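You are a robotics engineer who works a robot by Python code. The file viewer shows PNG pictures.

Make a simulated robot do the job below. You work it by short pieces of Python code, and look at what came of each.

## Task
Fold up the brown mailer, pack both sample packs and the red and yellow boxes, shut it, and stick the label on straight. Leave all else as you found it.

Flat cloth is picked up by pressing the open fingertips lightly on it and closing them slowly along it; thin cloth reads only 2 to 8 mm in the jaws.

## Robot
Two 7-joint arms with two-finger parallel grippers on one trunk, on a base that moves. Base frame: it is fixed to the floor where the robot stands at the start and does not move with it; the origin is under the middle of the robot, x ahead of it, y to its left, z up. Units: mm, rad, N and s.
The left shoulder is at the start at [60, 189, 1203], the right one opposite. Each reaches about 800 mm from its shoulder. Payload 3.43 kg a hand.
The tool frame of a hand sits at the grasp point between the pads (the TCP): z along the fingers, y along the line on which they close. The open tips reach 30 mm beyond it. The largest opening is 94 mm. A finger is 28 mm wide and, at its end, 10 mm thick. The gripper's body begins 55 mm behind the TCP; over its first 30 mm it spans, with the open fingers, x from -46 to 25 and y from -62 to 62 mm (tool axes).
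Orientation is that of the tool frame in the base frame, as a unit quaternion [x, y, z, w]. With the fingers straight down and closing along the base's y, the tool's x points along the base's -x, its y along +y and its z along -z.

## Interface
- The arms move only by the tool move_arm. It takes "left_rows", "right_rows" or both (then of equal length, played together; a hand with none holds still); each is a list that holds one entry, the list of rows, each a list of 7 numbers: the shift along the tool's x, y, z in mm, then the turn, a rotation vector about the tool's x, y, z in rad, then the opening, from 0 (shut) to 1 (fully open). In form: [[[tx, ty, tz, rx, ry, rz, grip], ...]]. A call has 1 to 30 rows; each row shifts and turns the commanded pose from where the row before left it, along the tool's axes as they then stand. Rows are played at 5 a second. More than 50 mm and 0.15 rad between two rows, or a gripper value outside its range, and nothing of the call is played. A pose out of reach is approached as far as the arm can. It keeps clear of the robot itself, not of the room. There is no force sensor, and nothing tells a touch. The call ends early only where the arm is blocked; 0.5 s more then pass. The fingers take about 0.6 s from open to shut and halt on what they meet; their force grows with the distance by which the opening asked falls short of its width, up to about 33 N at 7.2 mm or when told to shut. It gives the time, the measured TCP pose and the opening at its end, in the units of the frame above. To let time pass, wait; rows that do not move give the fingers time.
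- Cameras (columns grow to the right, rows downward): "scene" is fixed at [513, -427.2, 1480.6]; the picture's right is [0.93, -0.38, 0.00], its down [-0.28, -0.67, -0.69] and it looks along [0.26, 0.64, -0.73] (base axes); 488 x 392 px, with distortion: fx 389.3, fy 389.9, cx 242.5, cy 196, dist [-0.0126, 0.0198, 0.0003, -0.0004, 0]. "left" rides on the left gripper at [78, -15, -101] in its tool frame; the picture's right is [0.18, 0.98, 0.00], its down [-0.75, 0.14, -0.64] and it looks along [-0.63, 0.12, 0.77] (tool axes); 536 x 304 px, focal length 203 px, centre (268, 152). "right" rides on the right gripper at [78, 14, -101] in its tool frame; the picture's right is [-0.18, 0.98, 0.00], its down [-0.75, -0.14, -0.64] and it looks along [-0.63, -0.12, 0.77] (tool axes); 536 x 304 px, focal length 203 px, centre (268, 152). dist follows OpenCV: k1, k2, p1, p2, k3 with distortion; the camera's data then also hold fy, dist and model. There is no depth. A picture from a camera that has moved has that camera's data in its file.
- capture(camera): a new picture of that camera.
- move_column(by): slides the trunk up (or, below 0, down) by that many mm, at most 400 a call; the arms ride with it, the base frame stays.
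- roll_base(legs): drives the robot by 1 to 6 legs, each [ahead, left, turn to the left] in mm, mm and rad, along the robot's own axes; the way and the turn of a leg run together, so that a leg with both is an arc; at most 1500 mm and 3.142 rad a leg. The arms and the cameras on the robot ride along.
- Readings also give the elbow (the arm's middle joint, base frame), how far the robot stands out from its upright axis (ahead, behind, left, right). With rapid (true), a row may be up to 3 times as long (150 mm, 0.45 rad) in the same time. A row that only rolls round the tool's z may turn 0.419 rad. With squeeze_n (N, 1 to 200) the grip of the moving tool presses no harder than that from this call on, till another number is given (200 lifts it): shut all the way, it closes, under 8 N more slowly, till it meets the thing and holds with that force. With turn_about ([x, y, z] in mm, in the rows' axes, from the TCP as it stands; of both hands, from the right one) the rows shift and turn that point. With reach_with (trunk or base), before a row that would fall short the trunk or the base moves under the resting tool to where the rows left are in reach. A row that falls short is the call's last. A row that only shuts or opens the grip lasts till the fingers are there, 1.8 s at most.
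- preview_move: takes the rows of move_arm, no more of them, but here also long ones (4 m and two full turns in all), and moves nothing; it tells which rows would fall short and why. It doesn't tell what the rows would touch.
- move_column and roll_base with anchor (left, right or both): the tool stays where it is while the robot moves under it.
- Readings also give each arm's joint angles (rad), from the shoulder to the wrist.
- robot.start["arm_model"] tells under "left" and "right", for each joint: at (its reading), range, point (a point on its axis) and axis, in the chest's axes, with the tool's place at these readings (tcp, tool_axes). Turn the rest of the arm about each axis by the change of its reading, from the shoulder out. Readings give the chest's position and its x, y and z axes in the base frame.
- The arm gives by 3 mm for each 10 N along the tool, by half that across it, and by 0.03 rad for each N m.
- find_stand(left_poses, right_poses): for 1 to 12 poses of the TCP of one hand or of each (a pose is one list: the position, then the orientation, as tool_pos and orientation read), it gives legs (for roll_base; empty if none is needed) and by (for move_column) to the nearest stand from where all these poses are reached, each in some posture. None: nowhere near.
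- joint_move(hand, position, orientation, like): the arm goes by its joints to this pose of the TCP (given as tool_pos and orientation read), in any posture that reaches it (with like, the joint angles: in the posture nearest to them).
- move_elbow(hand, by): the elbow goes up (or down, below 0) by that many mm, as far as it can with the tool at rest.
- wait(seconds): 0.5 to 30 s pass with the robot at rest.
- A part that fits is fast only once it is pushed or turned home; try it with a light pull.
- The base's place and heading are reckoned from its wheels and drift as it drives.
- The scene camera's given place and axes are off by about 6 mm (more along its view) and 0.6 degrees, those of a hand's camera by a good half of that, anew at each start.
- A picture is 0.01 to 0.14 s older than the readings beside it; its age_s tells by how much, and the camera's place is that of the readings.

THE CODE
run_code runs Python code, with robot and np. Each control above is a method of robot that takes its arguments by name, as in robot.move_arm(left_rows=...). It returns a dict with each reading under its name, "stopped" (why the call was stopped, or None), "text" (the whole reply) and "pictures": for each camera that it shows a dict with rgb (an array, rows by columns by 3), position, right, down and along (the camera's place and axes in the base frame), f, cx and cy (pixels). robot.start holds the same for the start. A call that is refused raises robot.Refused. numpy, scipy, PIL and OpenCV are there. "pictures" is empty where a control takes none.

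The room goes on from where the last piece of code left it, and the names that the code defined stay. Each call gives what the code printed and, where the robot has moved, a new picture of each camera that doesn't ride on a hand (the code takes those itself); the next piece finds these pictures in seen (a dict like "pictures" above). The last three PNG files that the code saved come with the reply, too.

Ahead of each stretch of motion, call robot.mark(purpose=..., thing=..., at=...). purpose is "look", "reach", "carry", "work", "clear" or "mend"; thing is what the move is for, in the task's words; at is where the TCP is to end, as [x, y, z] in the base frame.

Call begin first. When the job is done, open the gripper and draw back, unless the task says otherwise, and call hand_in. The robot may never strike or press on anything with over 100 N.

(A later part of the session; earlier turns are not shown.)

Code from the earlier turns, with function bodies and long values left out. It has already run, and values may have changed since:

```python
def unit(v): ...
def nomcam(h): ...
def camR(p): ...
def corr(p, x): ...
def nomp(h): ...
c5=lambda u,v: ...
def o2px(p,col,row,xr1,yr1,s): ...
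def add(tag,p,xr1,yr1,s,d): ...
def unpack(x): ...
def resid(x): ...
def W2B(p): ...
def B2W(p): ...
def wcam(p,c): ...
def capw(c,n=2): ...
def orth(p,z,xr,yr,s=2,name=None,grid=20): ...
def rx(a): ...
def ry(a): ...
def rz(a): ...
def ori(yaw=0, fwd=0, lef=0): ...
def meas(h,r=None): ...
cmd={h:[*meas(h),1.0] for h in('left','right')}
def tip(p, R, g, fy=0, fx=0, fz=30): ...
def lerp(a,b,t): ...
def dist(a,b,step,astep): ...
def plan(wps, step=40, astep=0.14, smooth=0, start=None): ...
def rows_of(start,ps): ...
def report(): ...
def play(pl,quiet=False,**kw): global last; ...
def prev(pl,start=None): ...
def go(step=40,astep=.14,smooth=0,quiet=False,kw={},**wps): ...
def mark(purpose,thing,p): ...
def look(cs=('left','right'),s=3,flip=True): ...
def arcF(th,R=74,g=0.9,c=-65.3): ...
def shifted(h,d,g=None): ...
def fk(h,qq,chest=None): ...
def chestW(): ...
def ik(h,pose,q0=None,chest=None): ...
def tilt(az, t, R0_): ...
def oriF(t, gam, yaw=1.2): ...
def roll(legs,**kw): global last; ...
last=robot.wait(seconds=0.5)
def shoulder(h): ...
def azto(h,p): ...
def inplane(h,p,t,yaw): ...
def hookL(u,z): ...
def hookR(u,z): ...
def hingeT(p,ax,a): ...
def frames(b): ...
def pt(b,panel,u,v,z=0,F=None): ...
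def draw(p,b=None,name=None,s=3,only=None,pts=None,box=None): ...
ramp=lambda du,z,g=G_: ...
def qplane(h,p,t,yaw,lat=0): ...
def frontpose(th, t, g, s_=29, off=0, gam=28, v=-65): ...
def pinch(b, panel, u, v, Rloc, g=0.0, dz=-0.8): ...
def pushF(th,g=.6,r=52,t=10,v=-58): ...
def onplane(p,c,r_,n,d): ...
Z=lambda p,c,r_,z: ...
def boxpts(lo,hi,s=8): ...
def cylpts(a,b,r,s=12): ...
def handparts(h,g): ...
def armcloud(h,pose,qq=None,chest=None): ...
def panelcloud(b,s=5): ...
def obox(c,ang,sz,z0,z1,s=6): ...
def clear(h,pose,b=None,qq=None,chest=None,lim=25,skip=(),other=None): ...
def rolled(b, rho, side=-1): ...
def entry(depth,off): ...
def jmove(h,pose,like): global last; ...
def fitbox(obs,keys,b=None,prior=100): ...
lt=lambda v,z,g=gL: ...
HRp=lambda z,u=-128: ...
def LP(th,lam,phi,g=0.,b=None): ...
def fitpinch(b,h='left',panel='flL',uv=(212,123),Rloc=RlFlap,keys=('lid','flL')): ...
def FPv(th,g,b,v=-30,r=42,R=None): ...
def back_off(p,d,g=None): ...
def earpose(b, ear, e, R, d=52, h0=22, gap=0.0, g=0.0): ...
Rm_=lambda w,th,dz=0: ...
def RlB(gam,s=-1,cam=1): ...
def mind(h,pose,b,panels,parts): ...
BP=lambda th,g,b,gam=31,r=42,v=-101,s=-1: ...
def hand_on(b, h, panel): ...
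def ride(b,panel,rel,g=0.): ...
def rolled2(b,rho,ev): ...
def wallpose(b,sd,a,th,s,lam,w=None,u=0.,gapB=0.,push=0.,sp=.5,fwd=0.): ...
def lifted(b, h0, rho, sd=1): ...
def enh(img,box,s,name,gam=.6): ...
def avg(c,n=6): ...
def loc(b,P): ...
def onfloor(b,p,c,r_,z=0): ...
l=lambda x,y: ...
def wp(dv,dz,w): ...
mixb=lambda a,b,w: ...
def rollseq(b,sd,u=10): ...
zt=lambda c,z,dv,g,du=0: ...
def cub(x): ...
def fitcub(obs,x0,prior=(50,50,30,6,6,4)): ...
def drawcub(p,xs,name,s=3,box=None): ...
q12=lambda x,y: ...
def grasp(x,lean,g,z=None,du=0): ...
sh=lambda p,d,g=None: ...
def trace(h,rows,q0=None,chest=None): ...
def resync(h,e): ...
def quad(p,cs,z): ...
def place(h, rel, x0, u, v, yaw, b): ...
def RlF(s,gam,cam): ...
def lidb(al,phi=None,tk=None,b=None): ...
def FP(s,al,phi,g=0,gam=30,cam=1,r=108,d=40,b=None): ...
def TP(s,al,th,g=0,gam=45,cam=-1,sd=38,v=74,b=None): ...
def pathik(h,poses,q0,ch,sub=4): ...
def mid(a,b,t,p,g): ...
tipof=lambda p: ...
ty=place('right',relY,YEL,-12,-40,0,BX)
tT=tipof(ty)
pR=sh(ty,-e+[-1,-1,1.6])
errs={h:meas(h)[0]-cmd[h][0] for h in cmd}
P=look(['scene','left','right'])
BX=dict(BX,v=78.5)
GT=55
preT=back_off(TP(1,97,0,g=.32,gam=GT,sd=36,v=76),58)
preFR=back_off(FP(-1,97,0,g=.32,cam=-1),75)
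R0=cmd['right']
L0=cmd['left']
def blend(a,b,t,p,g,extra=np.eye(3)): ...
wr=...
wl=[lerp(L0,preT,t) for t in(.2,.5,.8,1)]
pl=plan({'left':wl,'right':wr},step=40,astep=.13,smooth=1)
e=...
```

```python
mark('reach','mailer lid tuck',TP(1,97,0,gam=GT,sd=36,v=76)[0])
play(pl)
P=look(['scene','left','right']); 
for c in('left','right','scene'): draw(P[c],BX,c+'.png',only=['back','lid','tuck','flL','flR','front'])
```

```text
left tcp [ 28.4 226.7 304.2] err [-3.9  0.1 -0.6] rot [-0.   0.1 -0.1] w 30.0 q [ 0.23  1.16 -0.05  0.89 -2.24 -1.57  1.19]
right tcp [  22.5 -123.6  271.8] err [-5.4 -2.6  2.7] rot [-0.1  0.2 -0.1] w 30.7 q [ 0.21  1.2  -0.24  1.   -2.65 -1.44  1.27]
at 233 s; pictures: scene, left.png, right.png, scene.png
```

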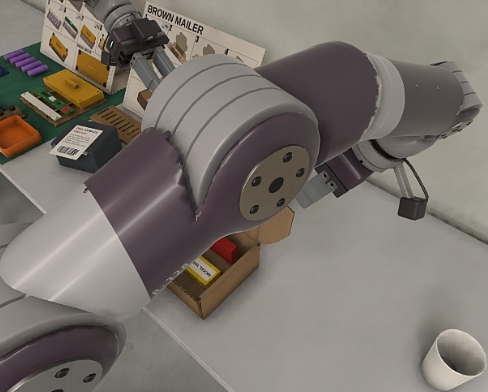

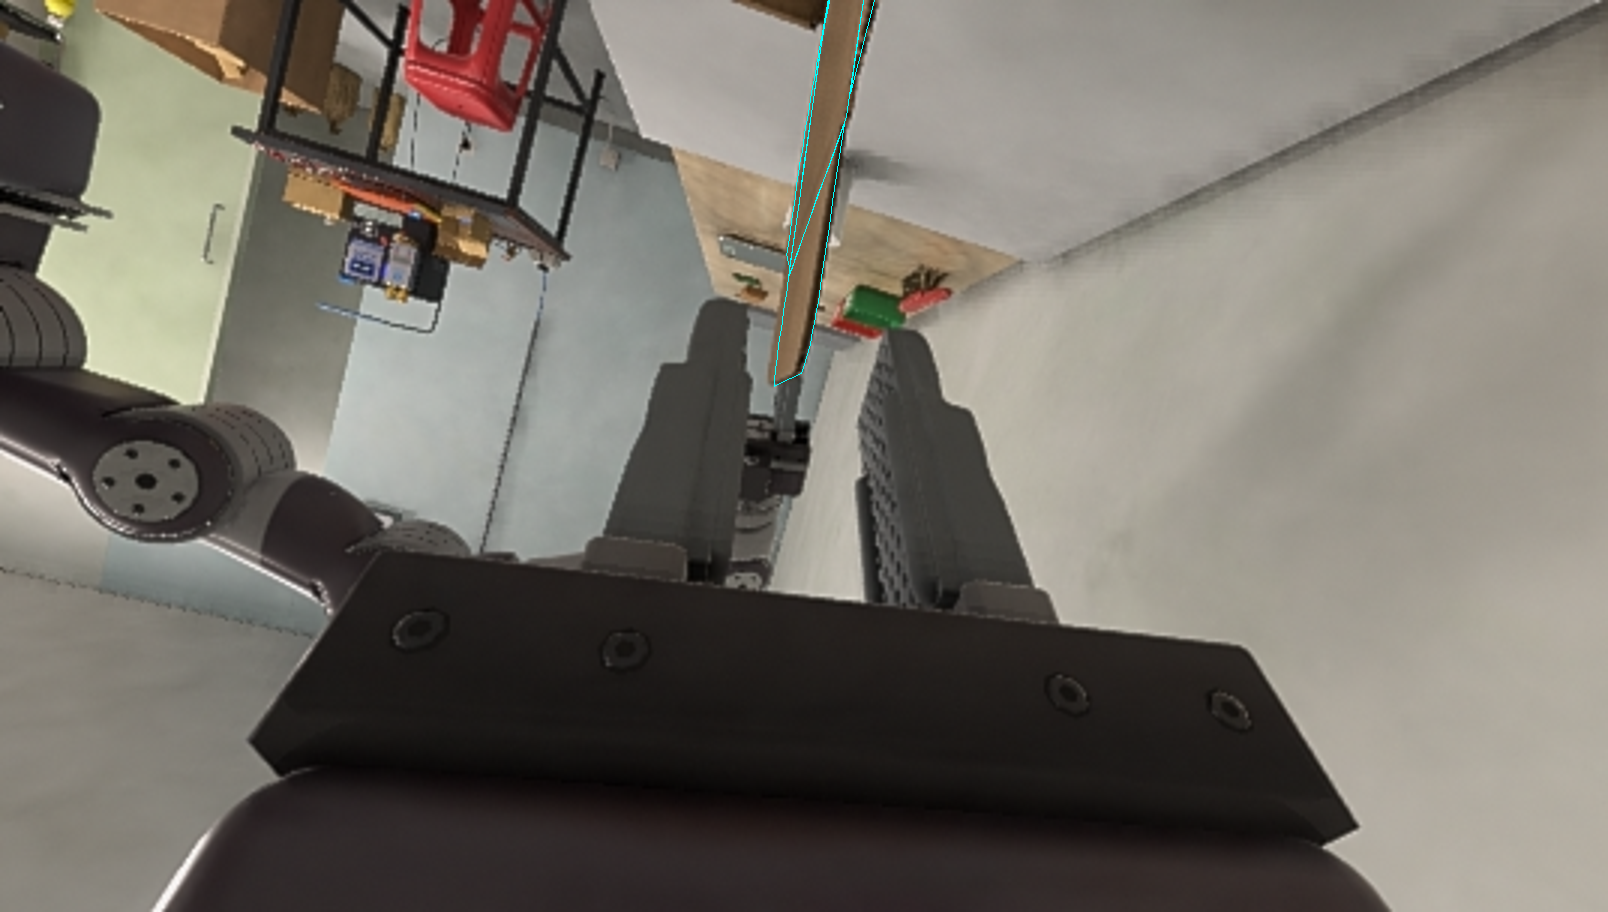

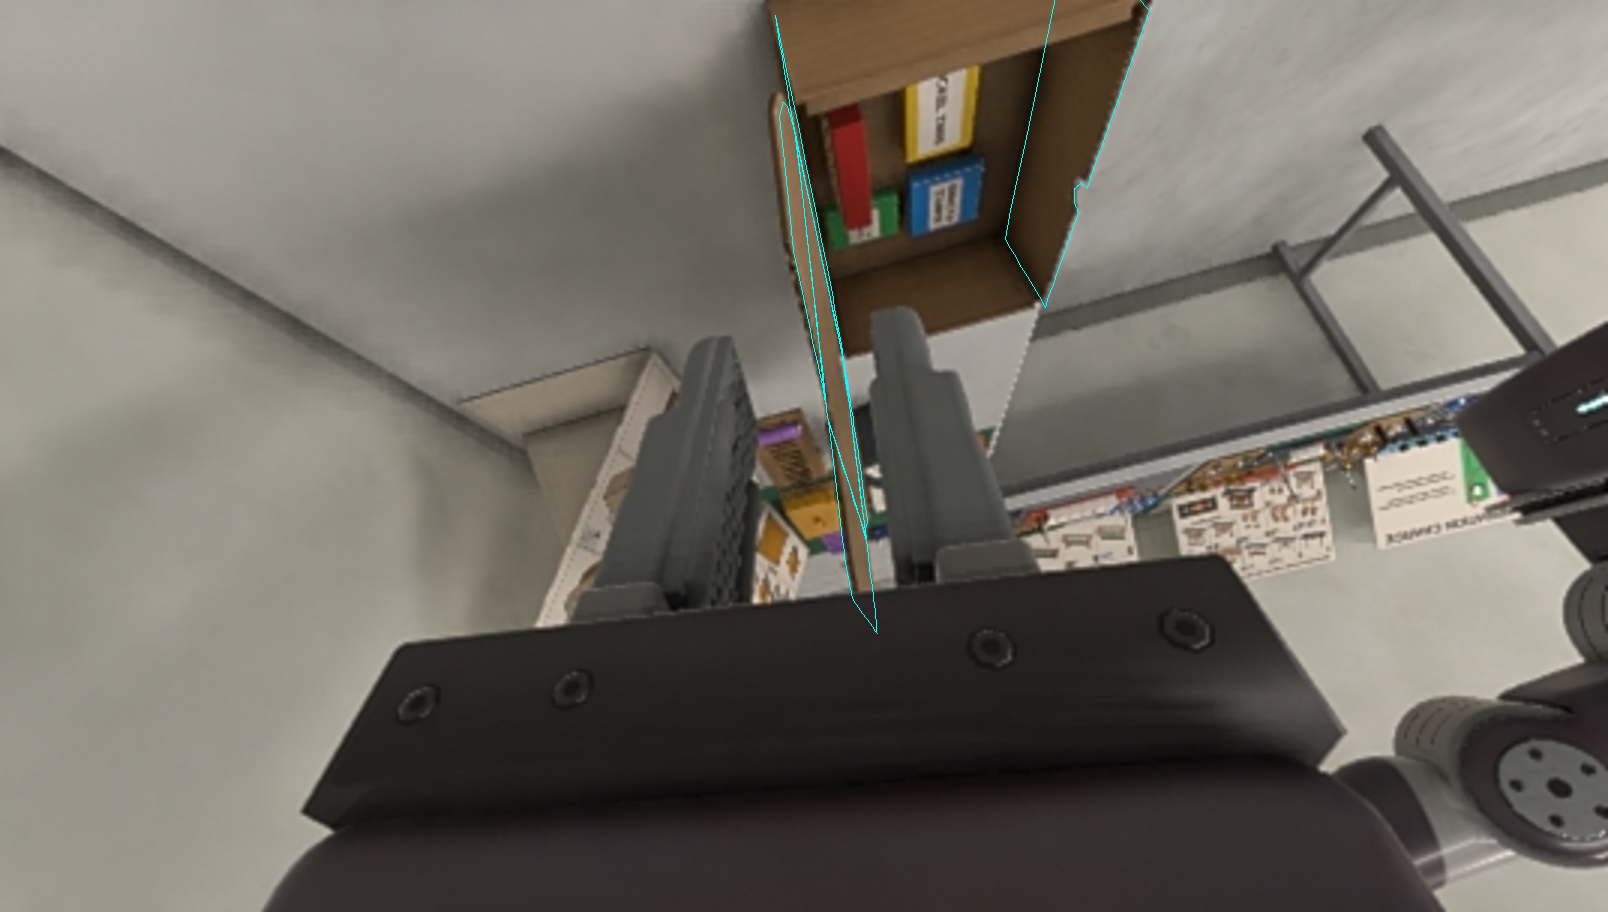

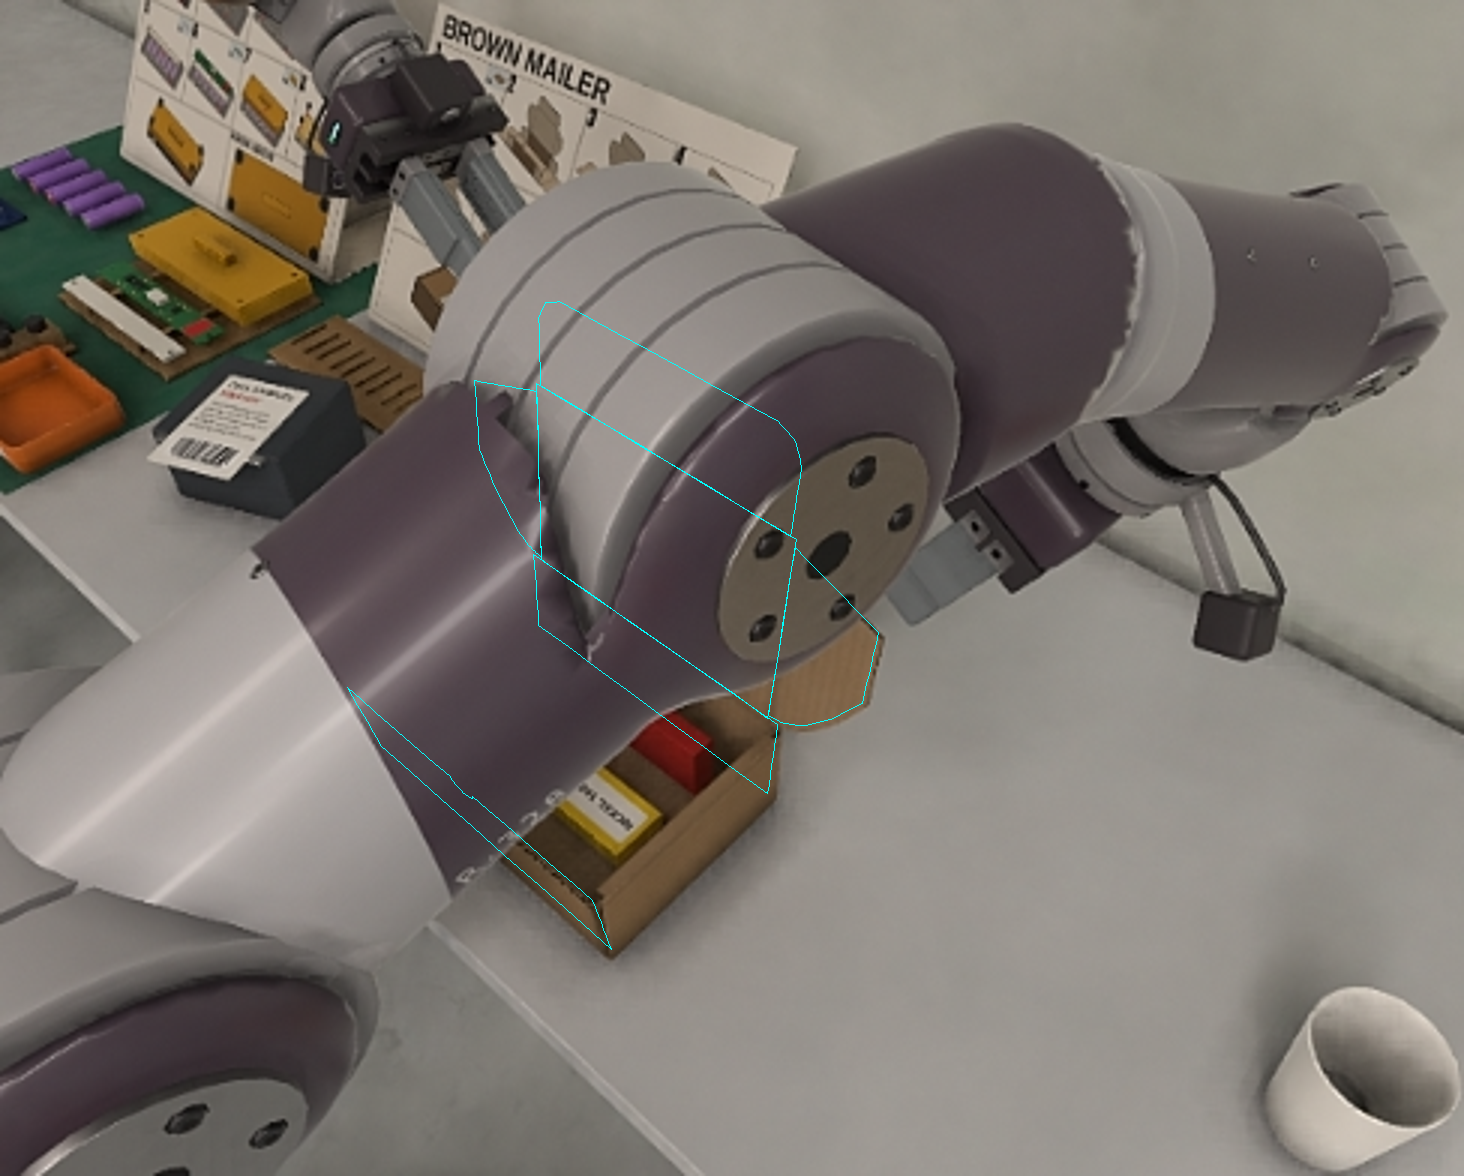

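```python
eL=meas('left')[0]-cmd['left'][0]
T_=lambda th,g=0,dz=0: sh(TP(1,97,th,g=g,gam=GT,sd=36,v=76),-eL+[0,0,dz])
pl=plan({'left':[T_(0,.3)]+[T_(t,0) for t in range(10,111,10)]}); prev(pl)
for t in(0,55,110): print(t,clear('left',T_(t),lidb(97,0,t),lim=25,skip=('tuck',)))
go(left=[T_(0,.3)],step=25,quiet=True)
go(left=[T_(0,0)])
P=look(['left'])
```

```text
16 rows: every row is in reach
0 
55 finger-lid 22
110 finger-lid 16, finger-flL 25
left tcp [ 29.2 180.6 270.2] err [-2.9  1.6 -2.3] rot [ 0.2  0.2 -0.3] w 6.3 q [ 0.15  1.15  0.    0.95 -2.21 -1.45  1.16]
right tcp [  24.2 -123.9  269.8] err [-3.6 -2.9  0.7] rot [-0.  -0.  -0.2] w 30.7 q [ 0.21  1.21 -0.24  0.99 -2.65 -1.43  1.27]
at 236 s; pictures: scene, left.png
```

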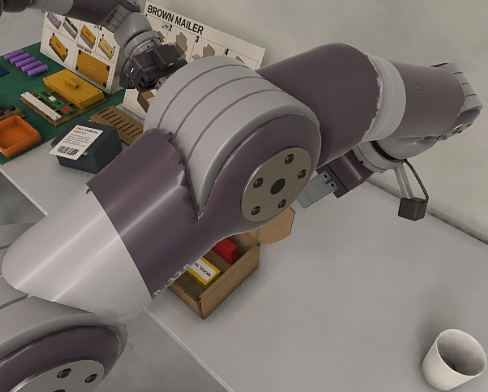

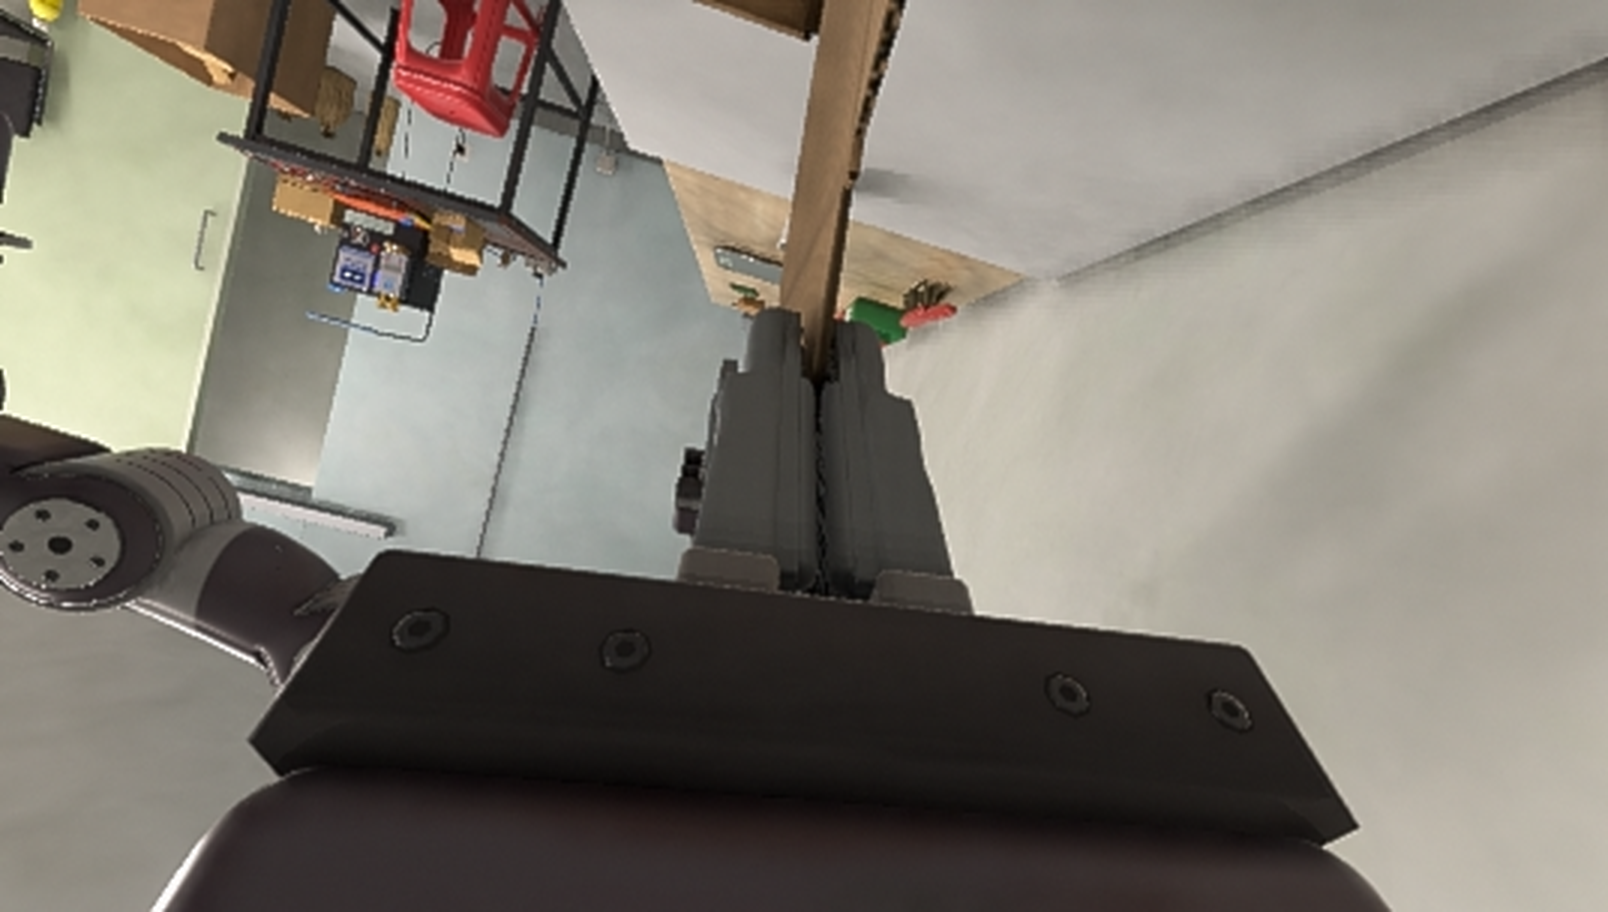

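```python
mark('work','mailer lid tuck',T_(110)[0])
go(left=[T_(t,0,dz=1.0*min(1,t/60)) for t in range(10,111,10)],astep=.13)
P=look(['scene','left','right']); 
for c in('left','right','scene'): draw(P[c],lidb(97,0,108),c+'.png',only=['back','lid','tuck','flL','flR','front'])
```

```text
left tcp [-30.8 180.3 207.2] err [-4.5  1.3 -1.5] rot [0.2 0.1 0.2] w 6.3 q [ 0.22  0.94  0.75  1.25 -1.18 -1.62 -1.58]
right tcp [  24.2 -124.1  269.7] err [-3.6 -3.1  0.6] rot [-0.  -0.  -0.2] w 30.7 q [ 0.21  1.21 -0.24  0.99 -2.65 -1.44  1.27]
at 239 s; pictures: scene, left.png, right.png, scene.png
```

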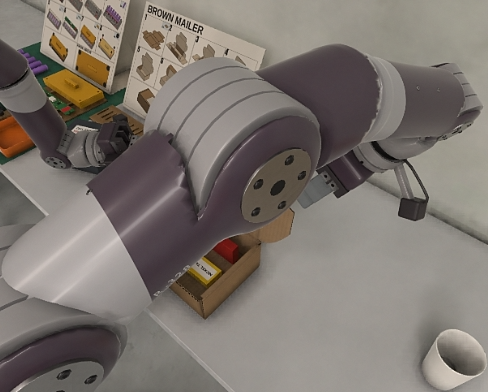

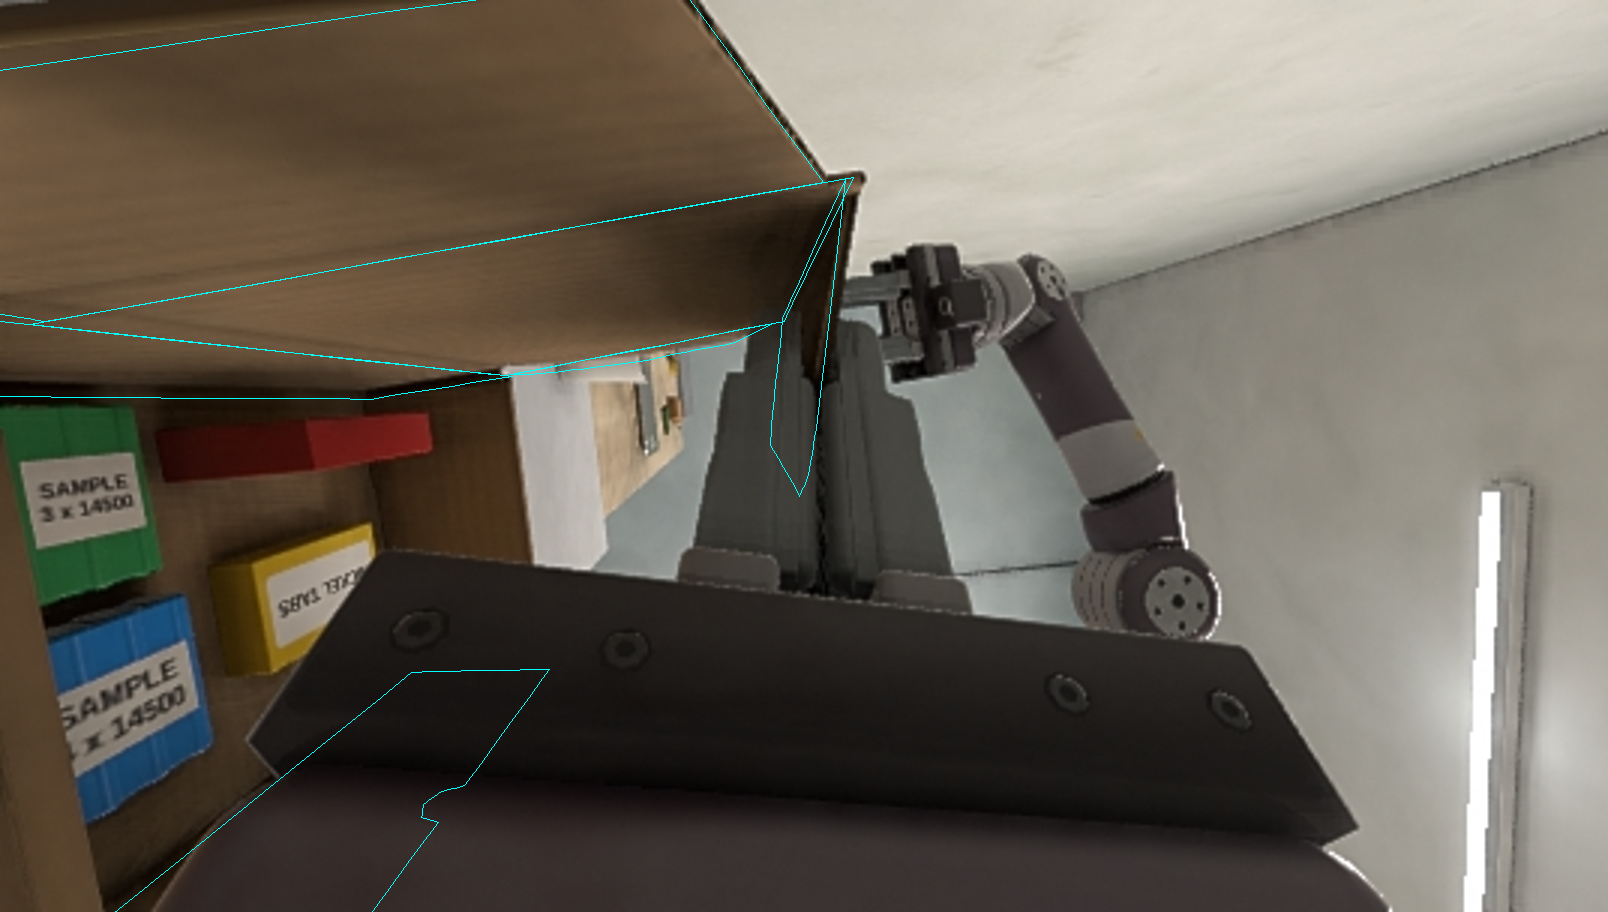

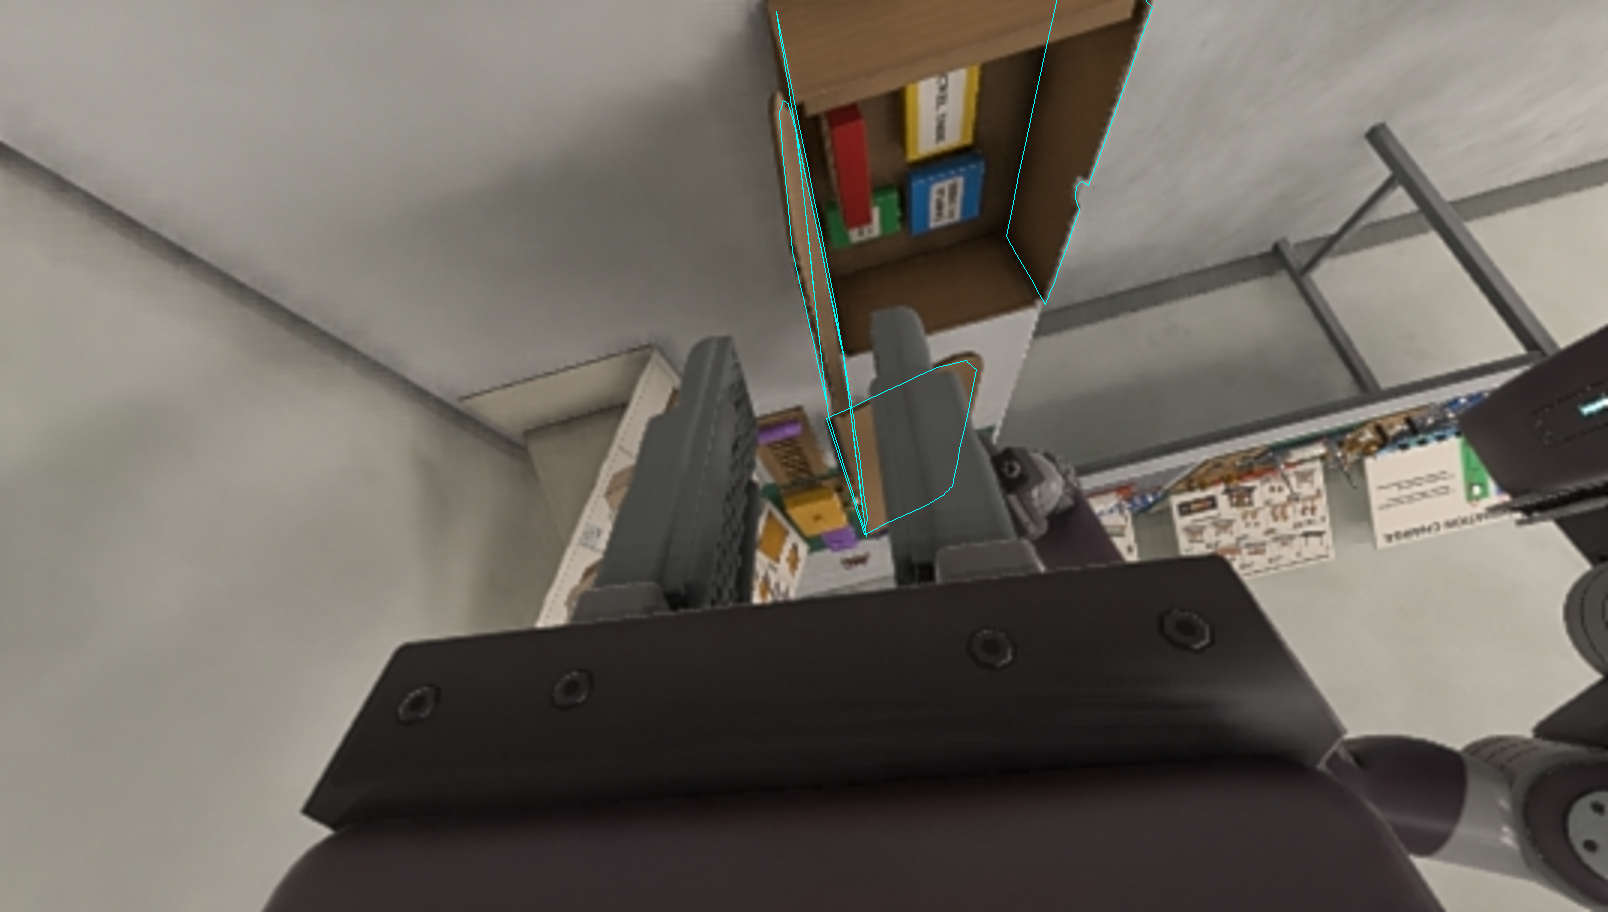

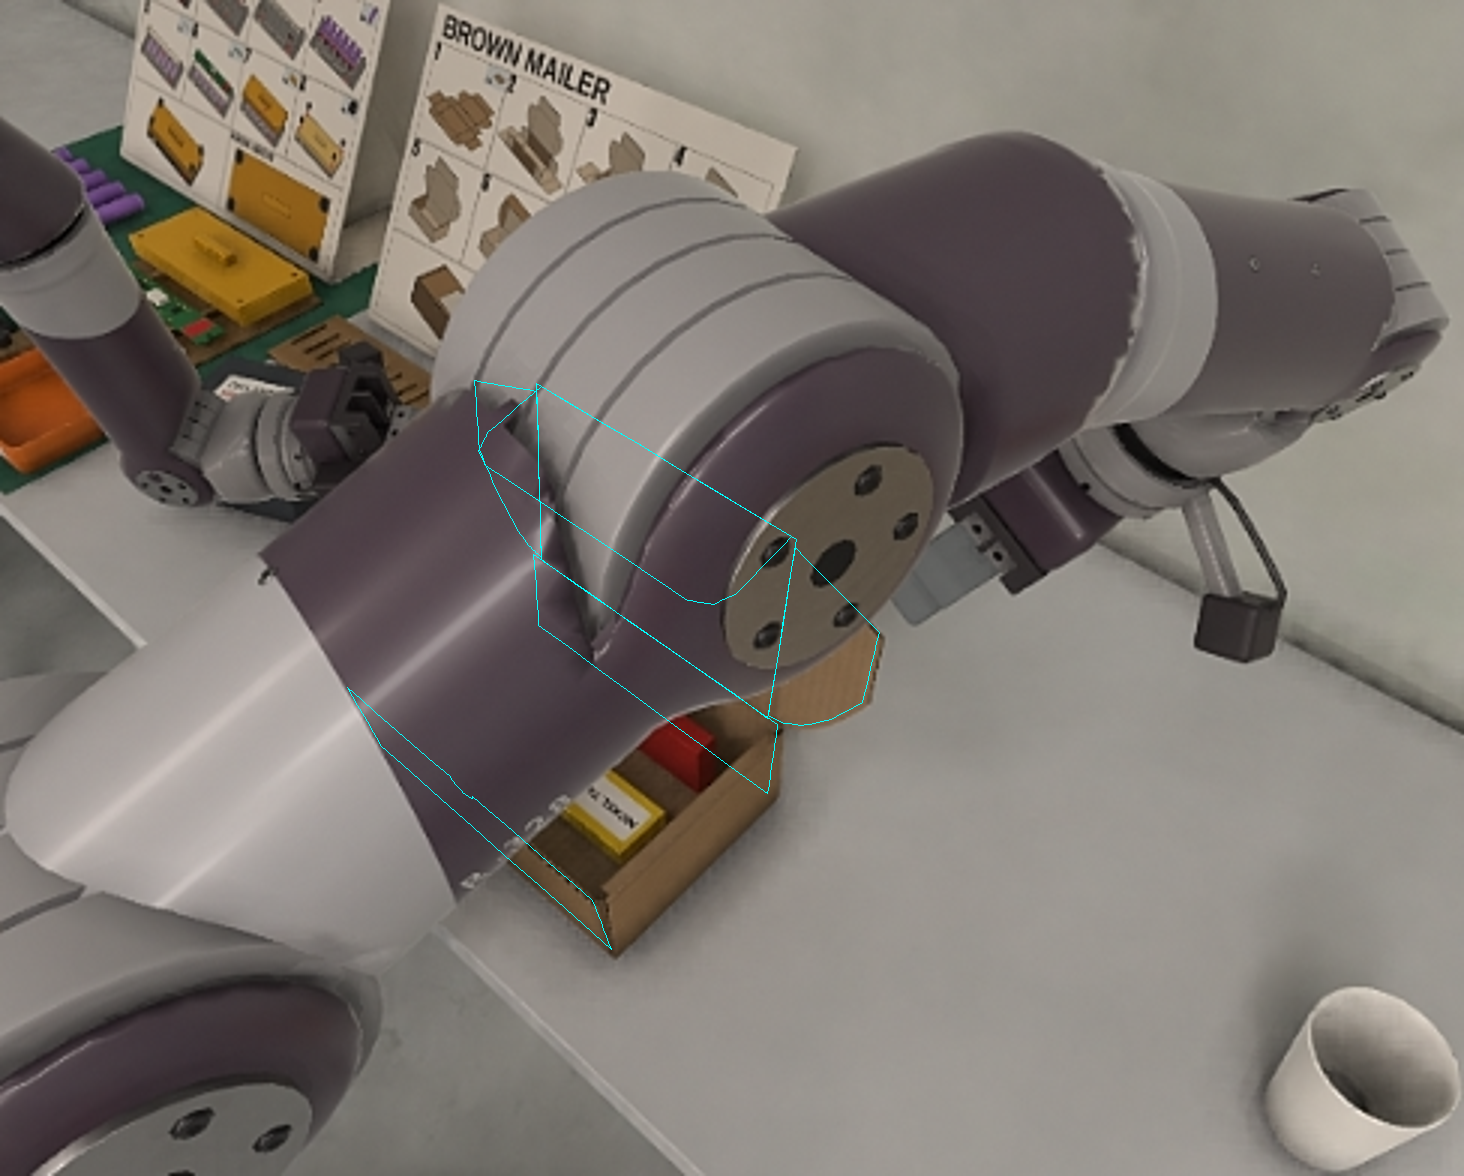

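```python
preFL=back_off(FP(1,97,0,g=.32,cam=-1),62)
a=T_(54,.3,1); out=back_off(a,48,.32)
pl1=plan({'left':[T_(t,0,1) for t in(100,90,80,70,60)]+[T_(54,0,1)]},astep=.14)
pl2=plan({'left':[back_off(a,8,.3),out,tip(tipof(lerp(out,preFL,.55))+[0,16,6],lerp(out,preFL,.55)[1],.32),preFL]},step=30,astep=.14,smooth=1,start={'left':T_(54,.22,1)})
pl={'left':pl1['left']+[T_(54,.22,1)]+pl2['left']}; prev(pl)
for p in pl2['left']: print(tipof(p).round(),clear('left',sh(p,eL),lidb(97,0,54),lim=20))
```

```text
17 rows: every row is in reach
[-13. 178. 256.] finger-tuck 16
[-15. 199. 260.] 
[-10. 213. 258.] 
[ -4. 225. 255.] 
[  2. 235. 251.] 
[  8. 244. 247.] 
[ 13. 249. 242.] 
[ 18. 253. 237.] 
[ 23. 256. 232.]
at 239 s; pictures: scene
```

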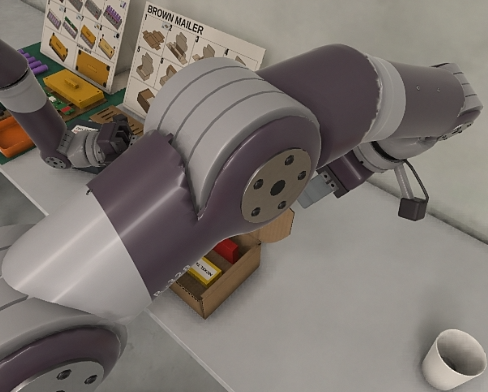

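```python
play({'left':pl1['left']},quiet=True)
mark('reach','mailer lid flaps',FP(1,97,0,cam=-1)[0])
play({'left':[T_(54,.22,1)]+pl2['left']})
P=look(['scene','left','right']); 
for c in('left','right'): draw(P[c],lidb(97,0,52),c+'.png',only=['back','lid','tuck','flL','flR','front'])
```

```text
left tcp [ 23.4 274.1 256.6] err [-3.1  2.6 -1.3] rot [ 0.4  0.2 -0.1] w 29.3 q [ 0.19  1.12 -0.03  0.91 -2.65 -1.4   1.26]
right tcp [  24.6 -123.7  269.6] err [-3.3 -2.7  0.5] rot [-0.  -0.  -0.2] w 30.7 q [ 0.21  1.2  -0.24  1.   -2.65 -1.43  1.27]
at 244 s; pictures: scene, scene.png, left.png, right.png
```

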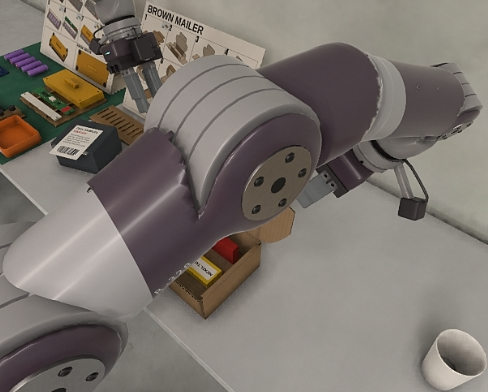

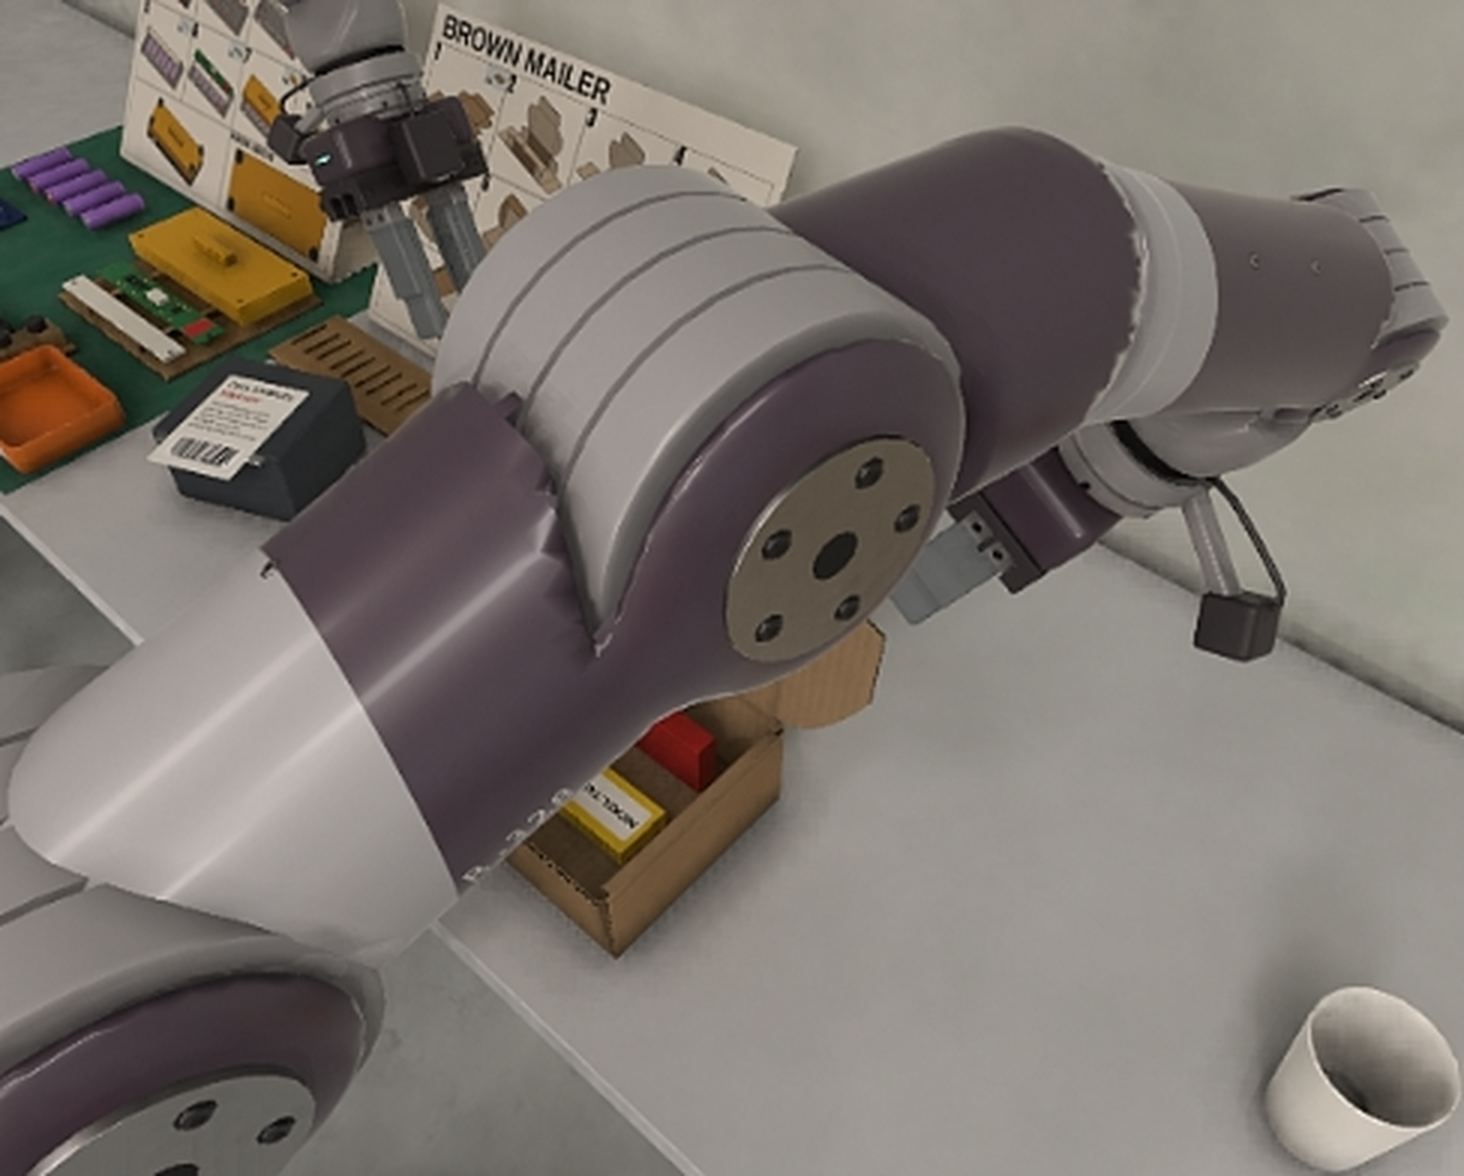

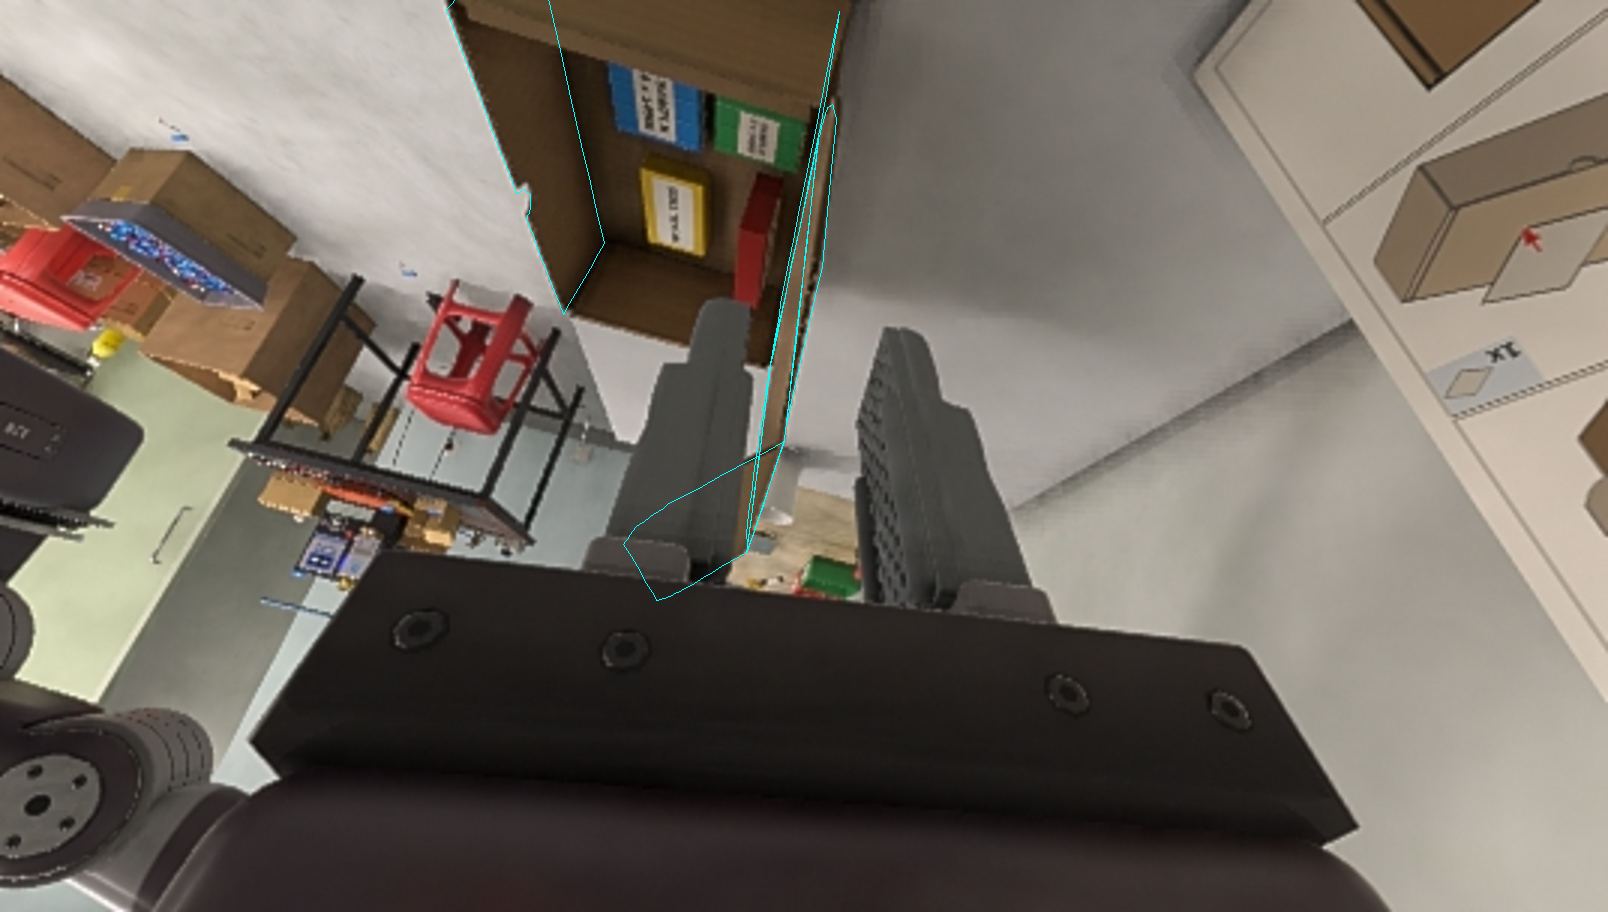

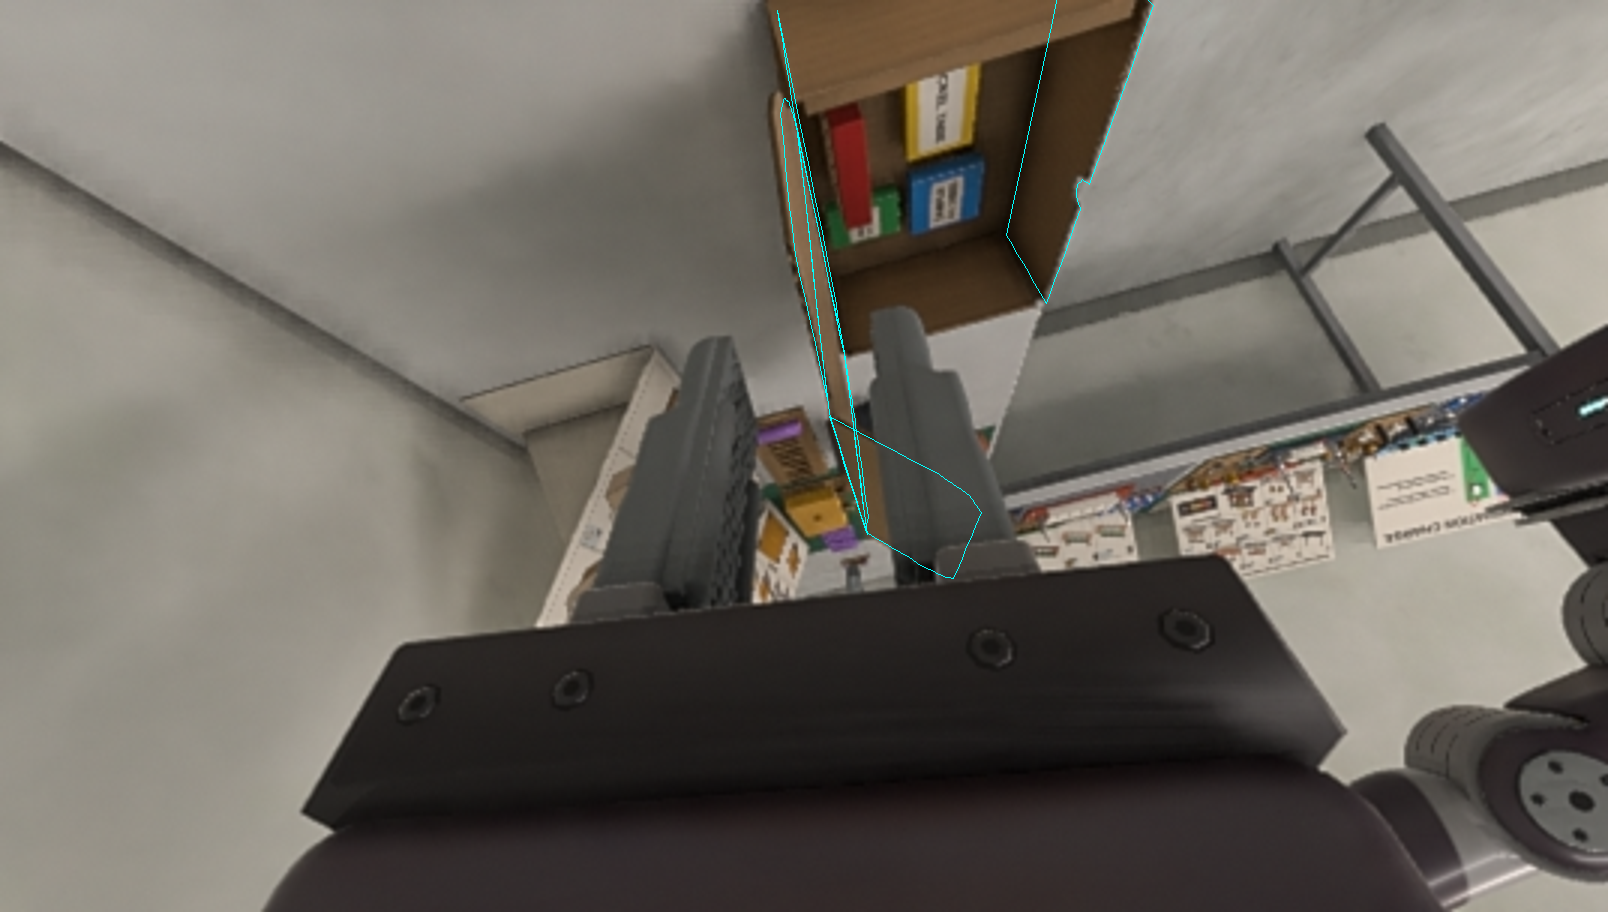

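```python
BX=dict(BX,u=-77.5,v=78.3,tuck=52)
eL=np.array([-3.5,1.5,-1.5]); eR=np.array([-3.5,-2.8,1.0]); E={'left':eL,'right':eR}; S={'left':1,'right':-1}
F_=lambda h,al,ph,g=0,b=None: sh(FP(S[h],al,ph,g=g,cam=-1,r=107,d=41,b=b),-E[h])
seq=[(97,0),(96,15),(94,30),(92,45),(90,58),(87,70),(84,81),(80,90),(75,96),(69,98),(62,98),(55,98),(48,98),(43,98),(38,98)]
for h in('left','right'):
    qs,es=pathik(h,[cmd[h]]+[F_(h,a,p) for a,p in seq],last[h+'_joint angles'],None)
    for (a,p),q,e in zip(seq,qs[1:],es[1:]):
        if h=='left': print(a,p,q.round(2),round(e,1),clear(h,FP(S[h],a,p,g=.07,cam=-1,r=107,d=41),lidb(a,p),q,lim=20,skip=('flL','flR','green','red','blue','yellow')))
pl=plan({h:[F_(h,a,p) for a,p in seq] for h in S},astep=.11); prev(pl);
```

```text
97 0 [ 0.13  1.17  0.01  0.92 -2.61 -1.28  1.25] 0.0 
96 15 [ 0.14  0.94  0.13  1.22 -2.52 -0.98  1.34] 0.0 
94 30 [ 0.12  0.75  0.24  1.46 -2.36 -0.7   1.38] 0.0 
92 45 [ 0.07  0.6   0.35  1.62 -2.11 -0.45  1.38] 0.0 
90 58 [ 0.    0.43  0.55  1.65 -1.76 -0.27  1.27] 0.0 body-tuck 18
87 70 [-0.08  0.15  1.    1.46 -1.39 -0.13  1.16] 0.0 body-tuck 13
84 81 [-0.18 -0.13  1.45  1.18 -1.23  0.03  1.23] 0.0 body-tuck 10
80 90 [-0.27 -0.24  1.64  1.1  -1.77  0.17  1.98] 0.0 finger-tuck 18, body-tuck 7
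75 96 [-0.34 -0.22  1.64  1.17 -2.14  0.34  2.5 ] 0.0 finger-tuck 15, body-tuck 5
69 98 [-0.39 -0.18  1.64  1.25 -2.37  0.54  2.82] 0.0 finger-tuck 14, body-tuck 3
62 98 [-0.44 -0.08  1.64  1.3  -2.46  0.76  2.98] 4.7 finger-tuck 14, body-tuck 3
55 98 [-0.52  0.04  1.64  1.26 -2.39  0.94  2.98] 20.7 finger-tuck 14, body-tuck 3
48 98 [-0.53  0.09  1.64  1.21 -2.37  0.94  2.98] 43.4 finger-tuck 14, body-tuck 3
43 98 [-0.54  0.14  1.64  1.17 -2.36  0.94  2.98] 62.0 finger-tuck 14, body-tuck 3
38 98 [-0.54  0.2   1.64  1.11 -2.35  0.94  2.98] 80.7 finger-tuck 14, finger-feL 20, finger-outL 18, finger-spL 18, finger-inL 18, body-tuck 3
24 rows: every row is in reach
at 244 s; pictures: scene
```

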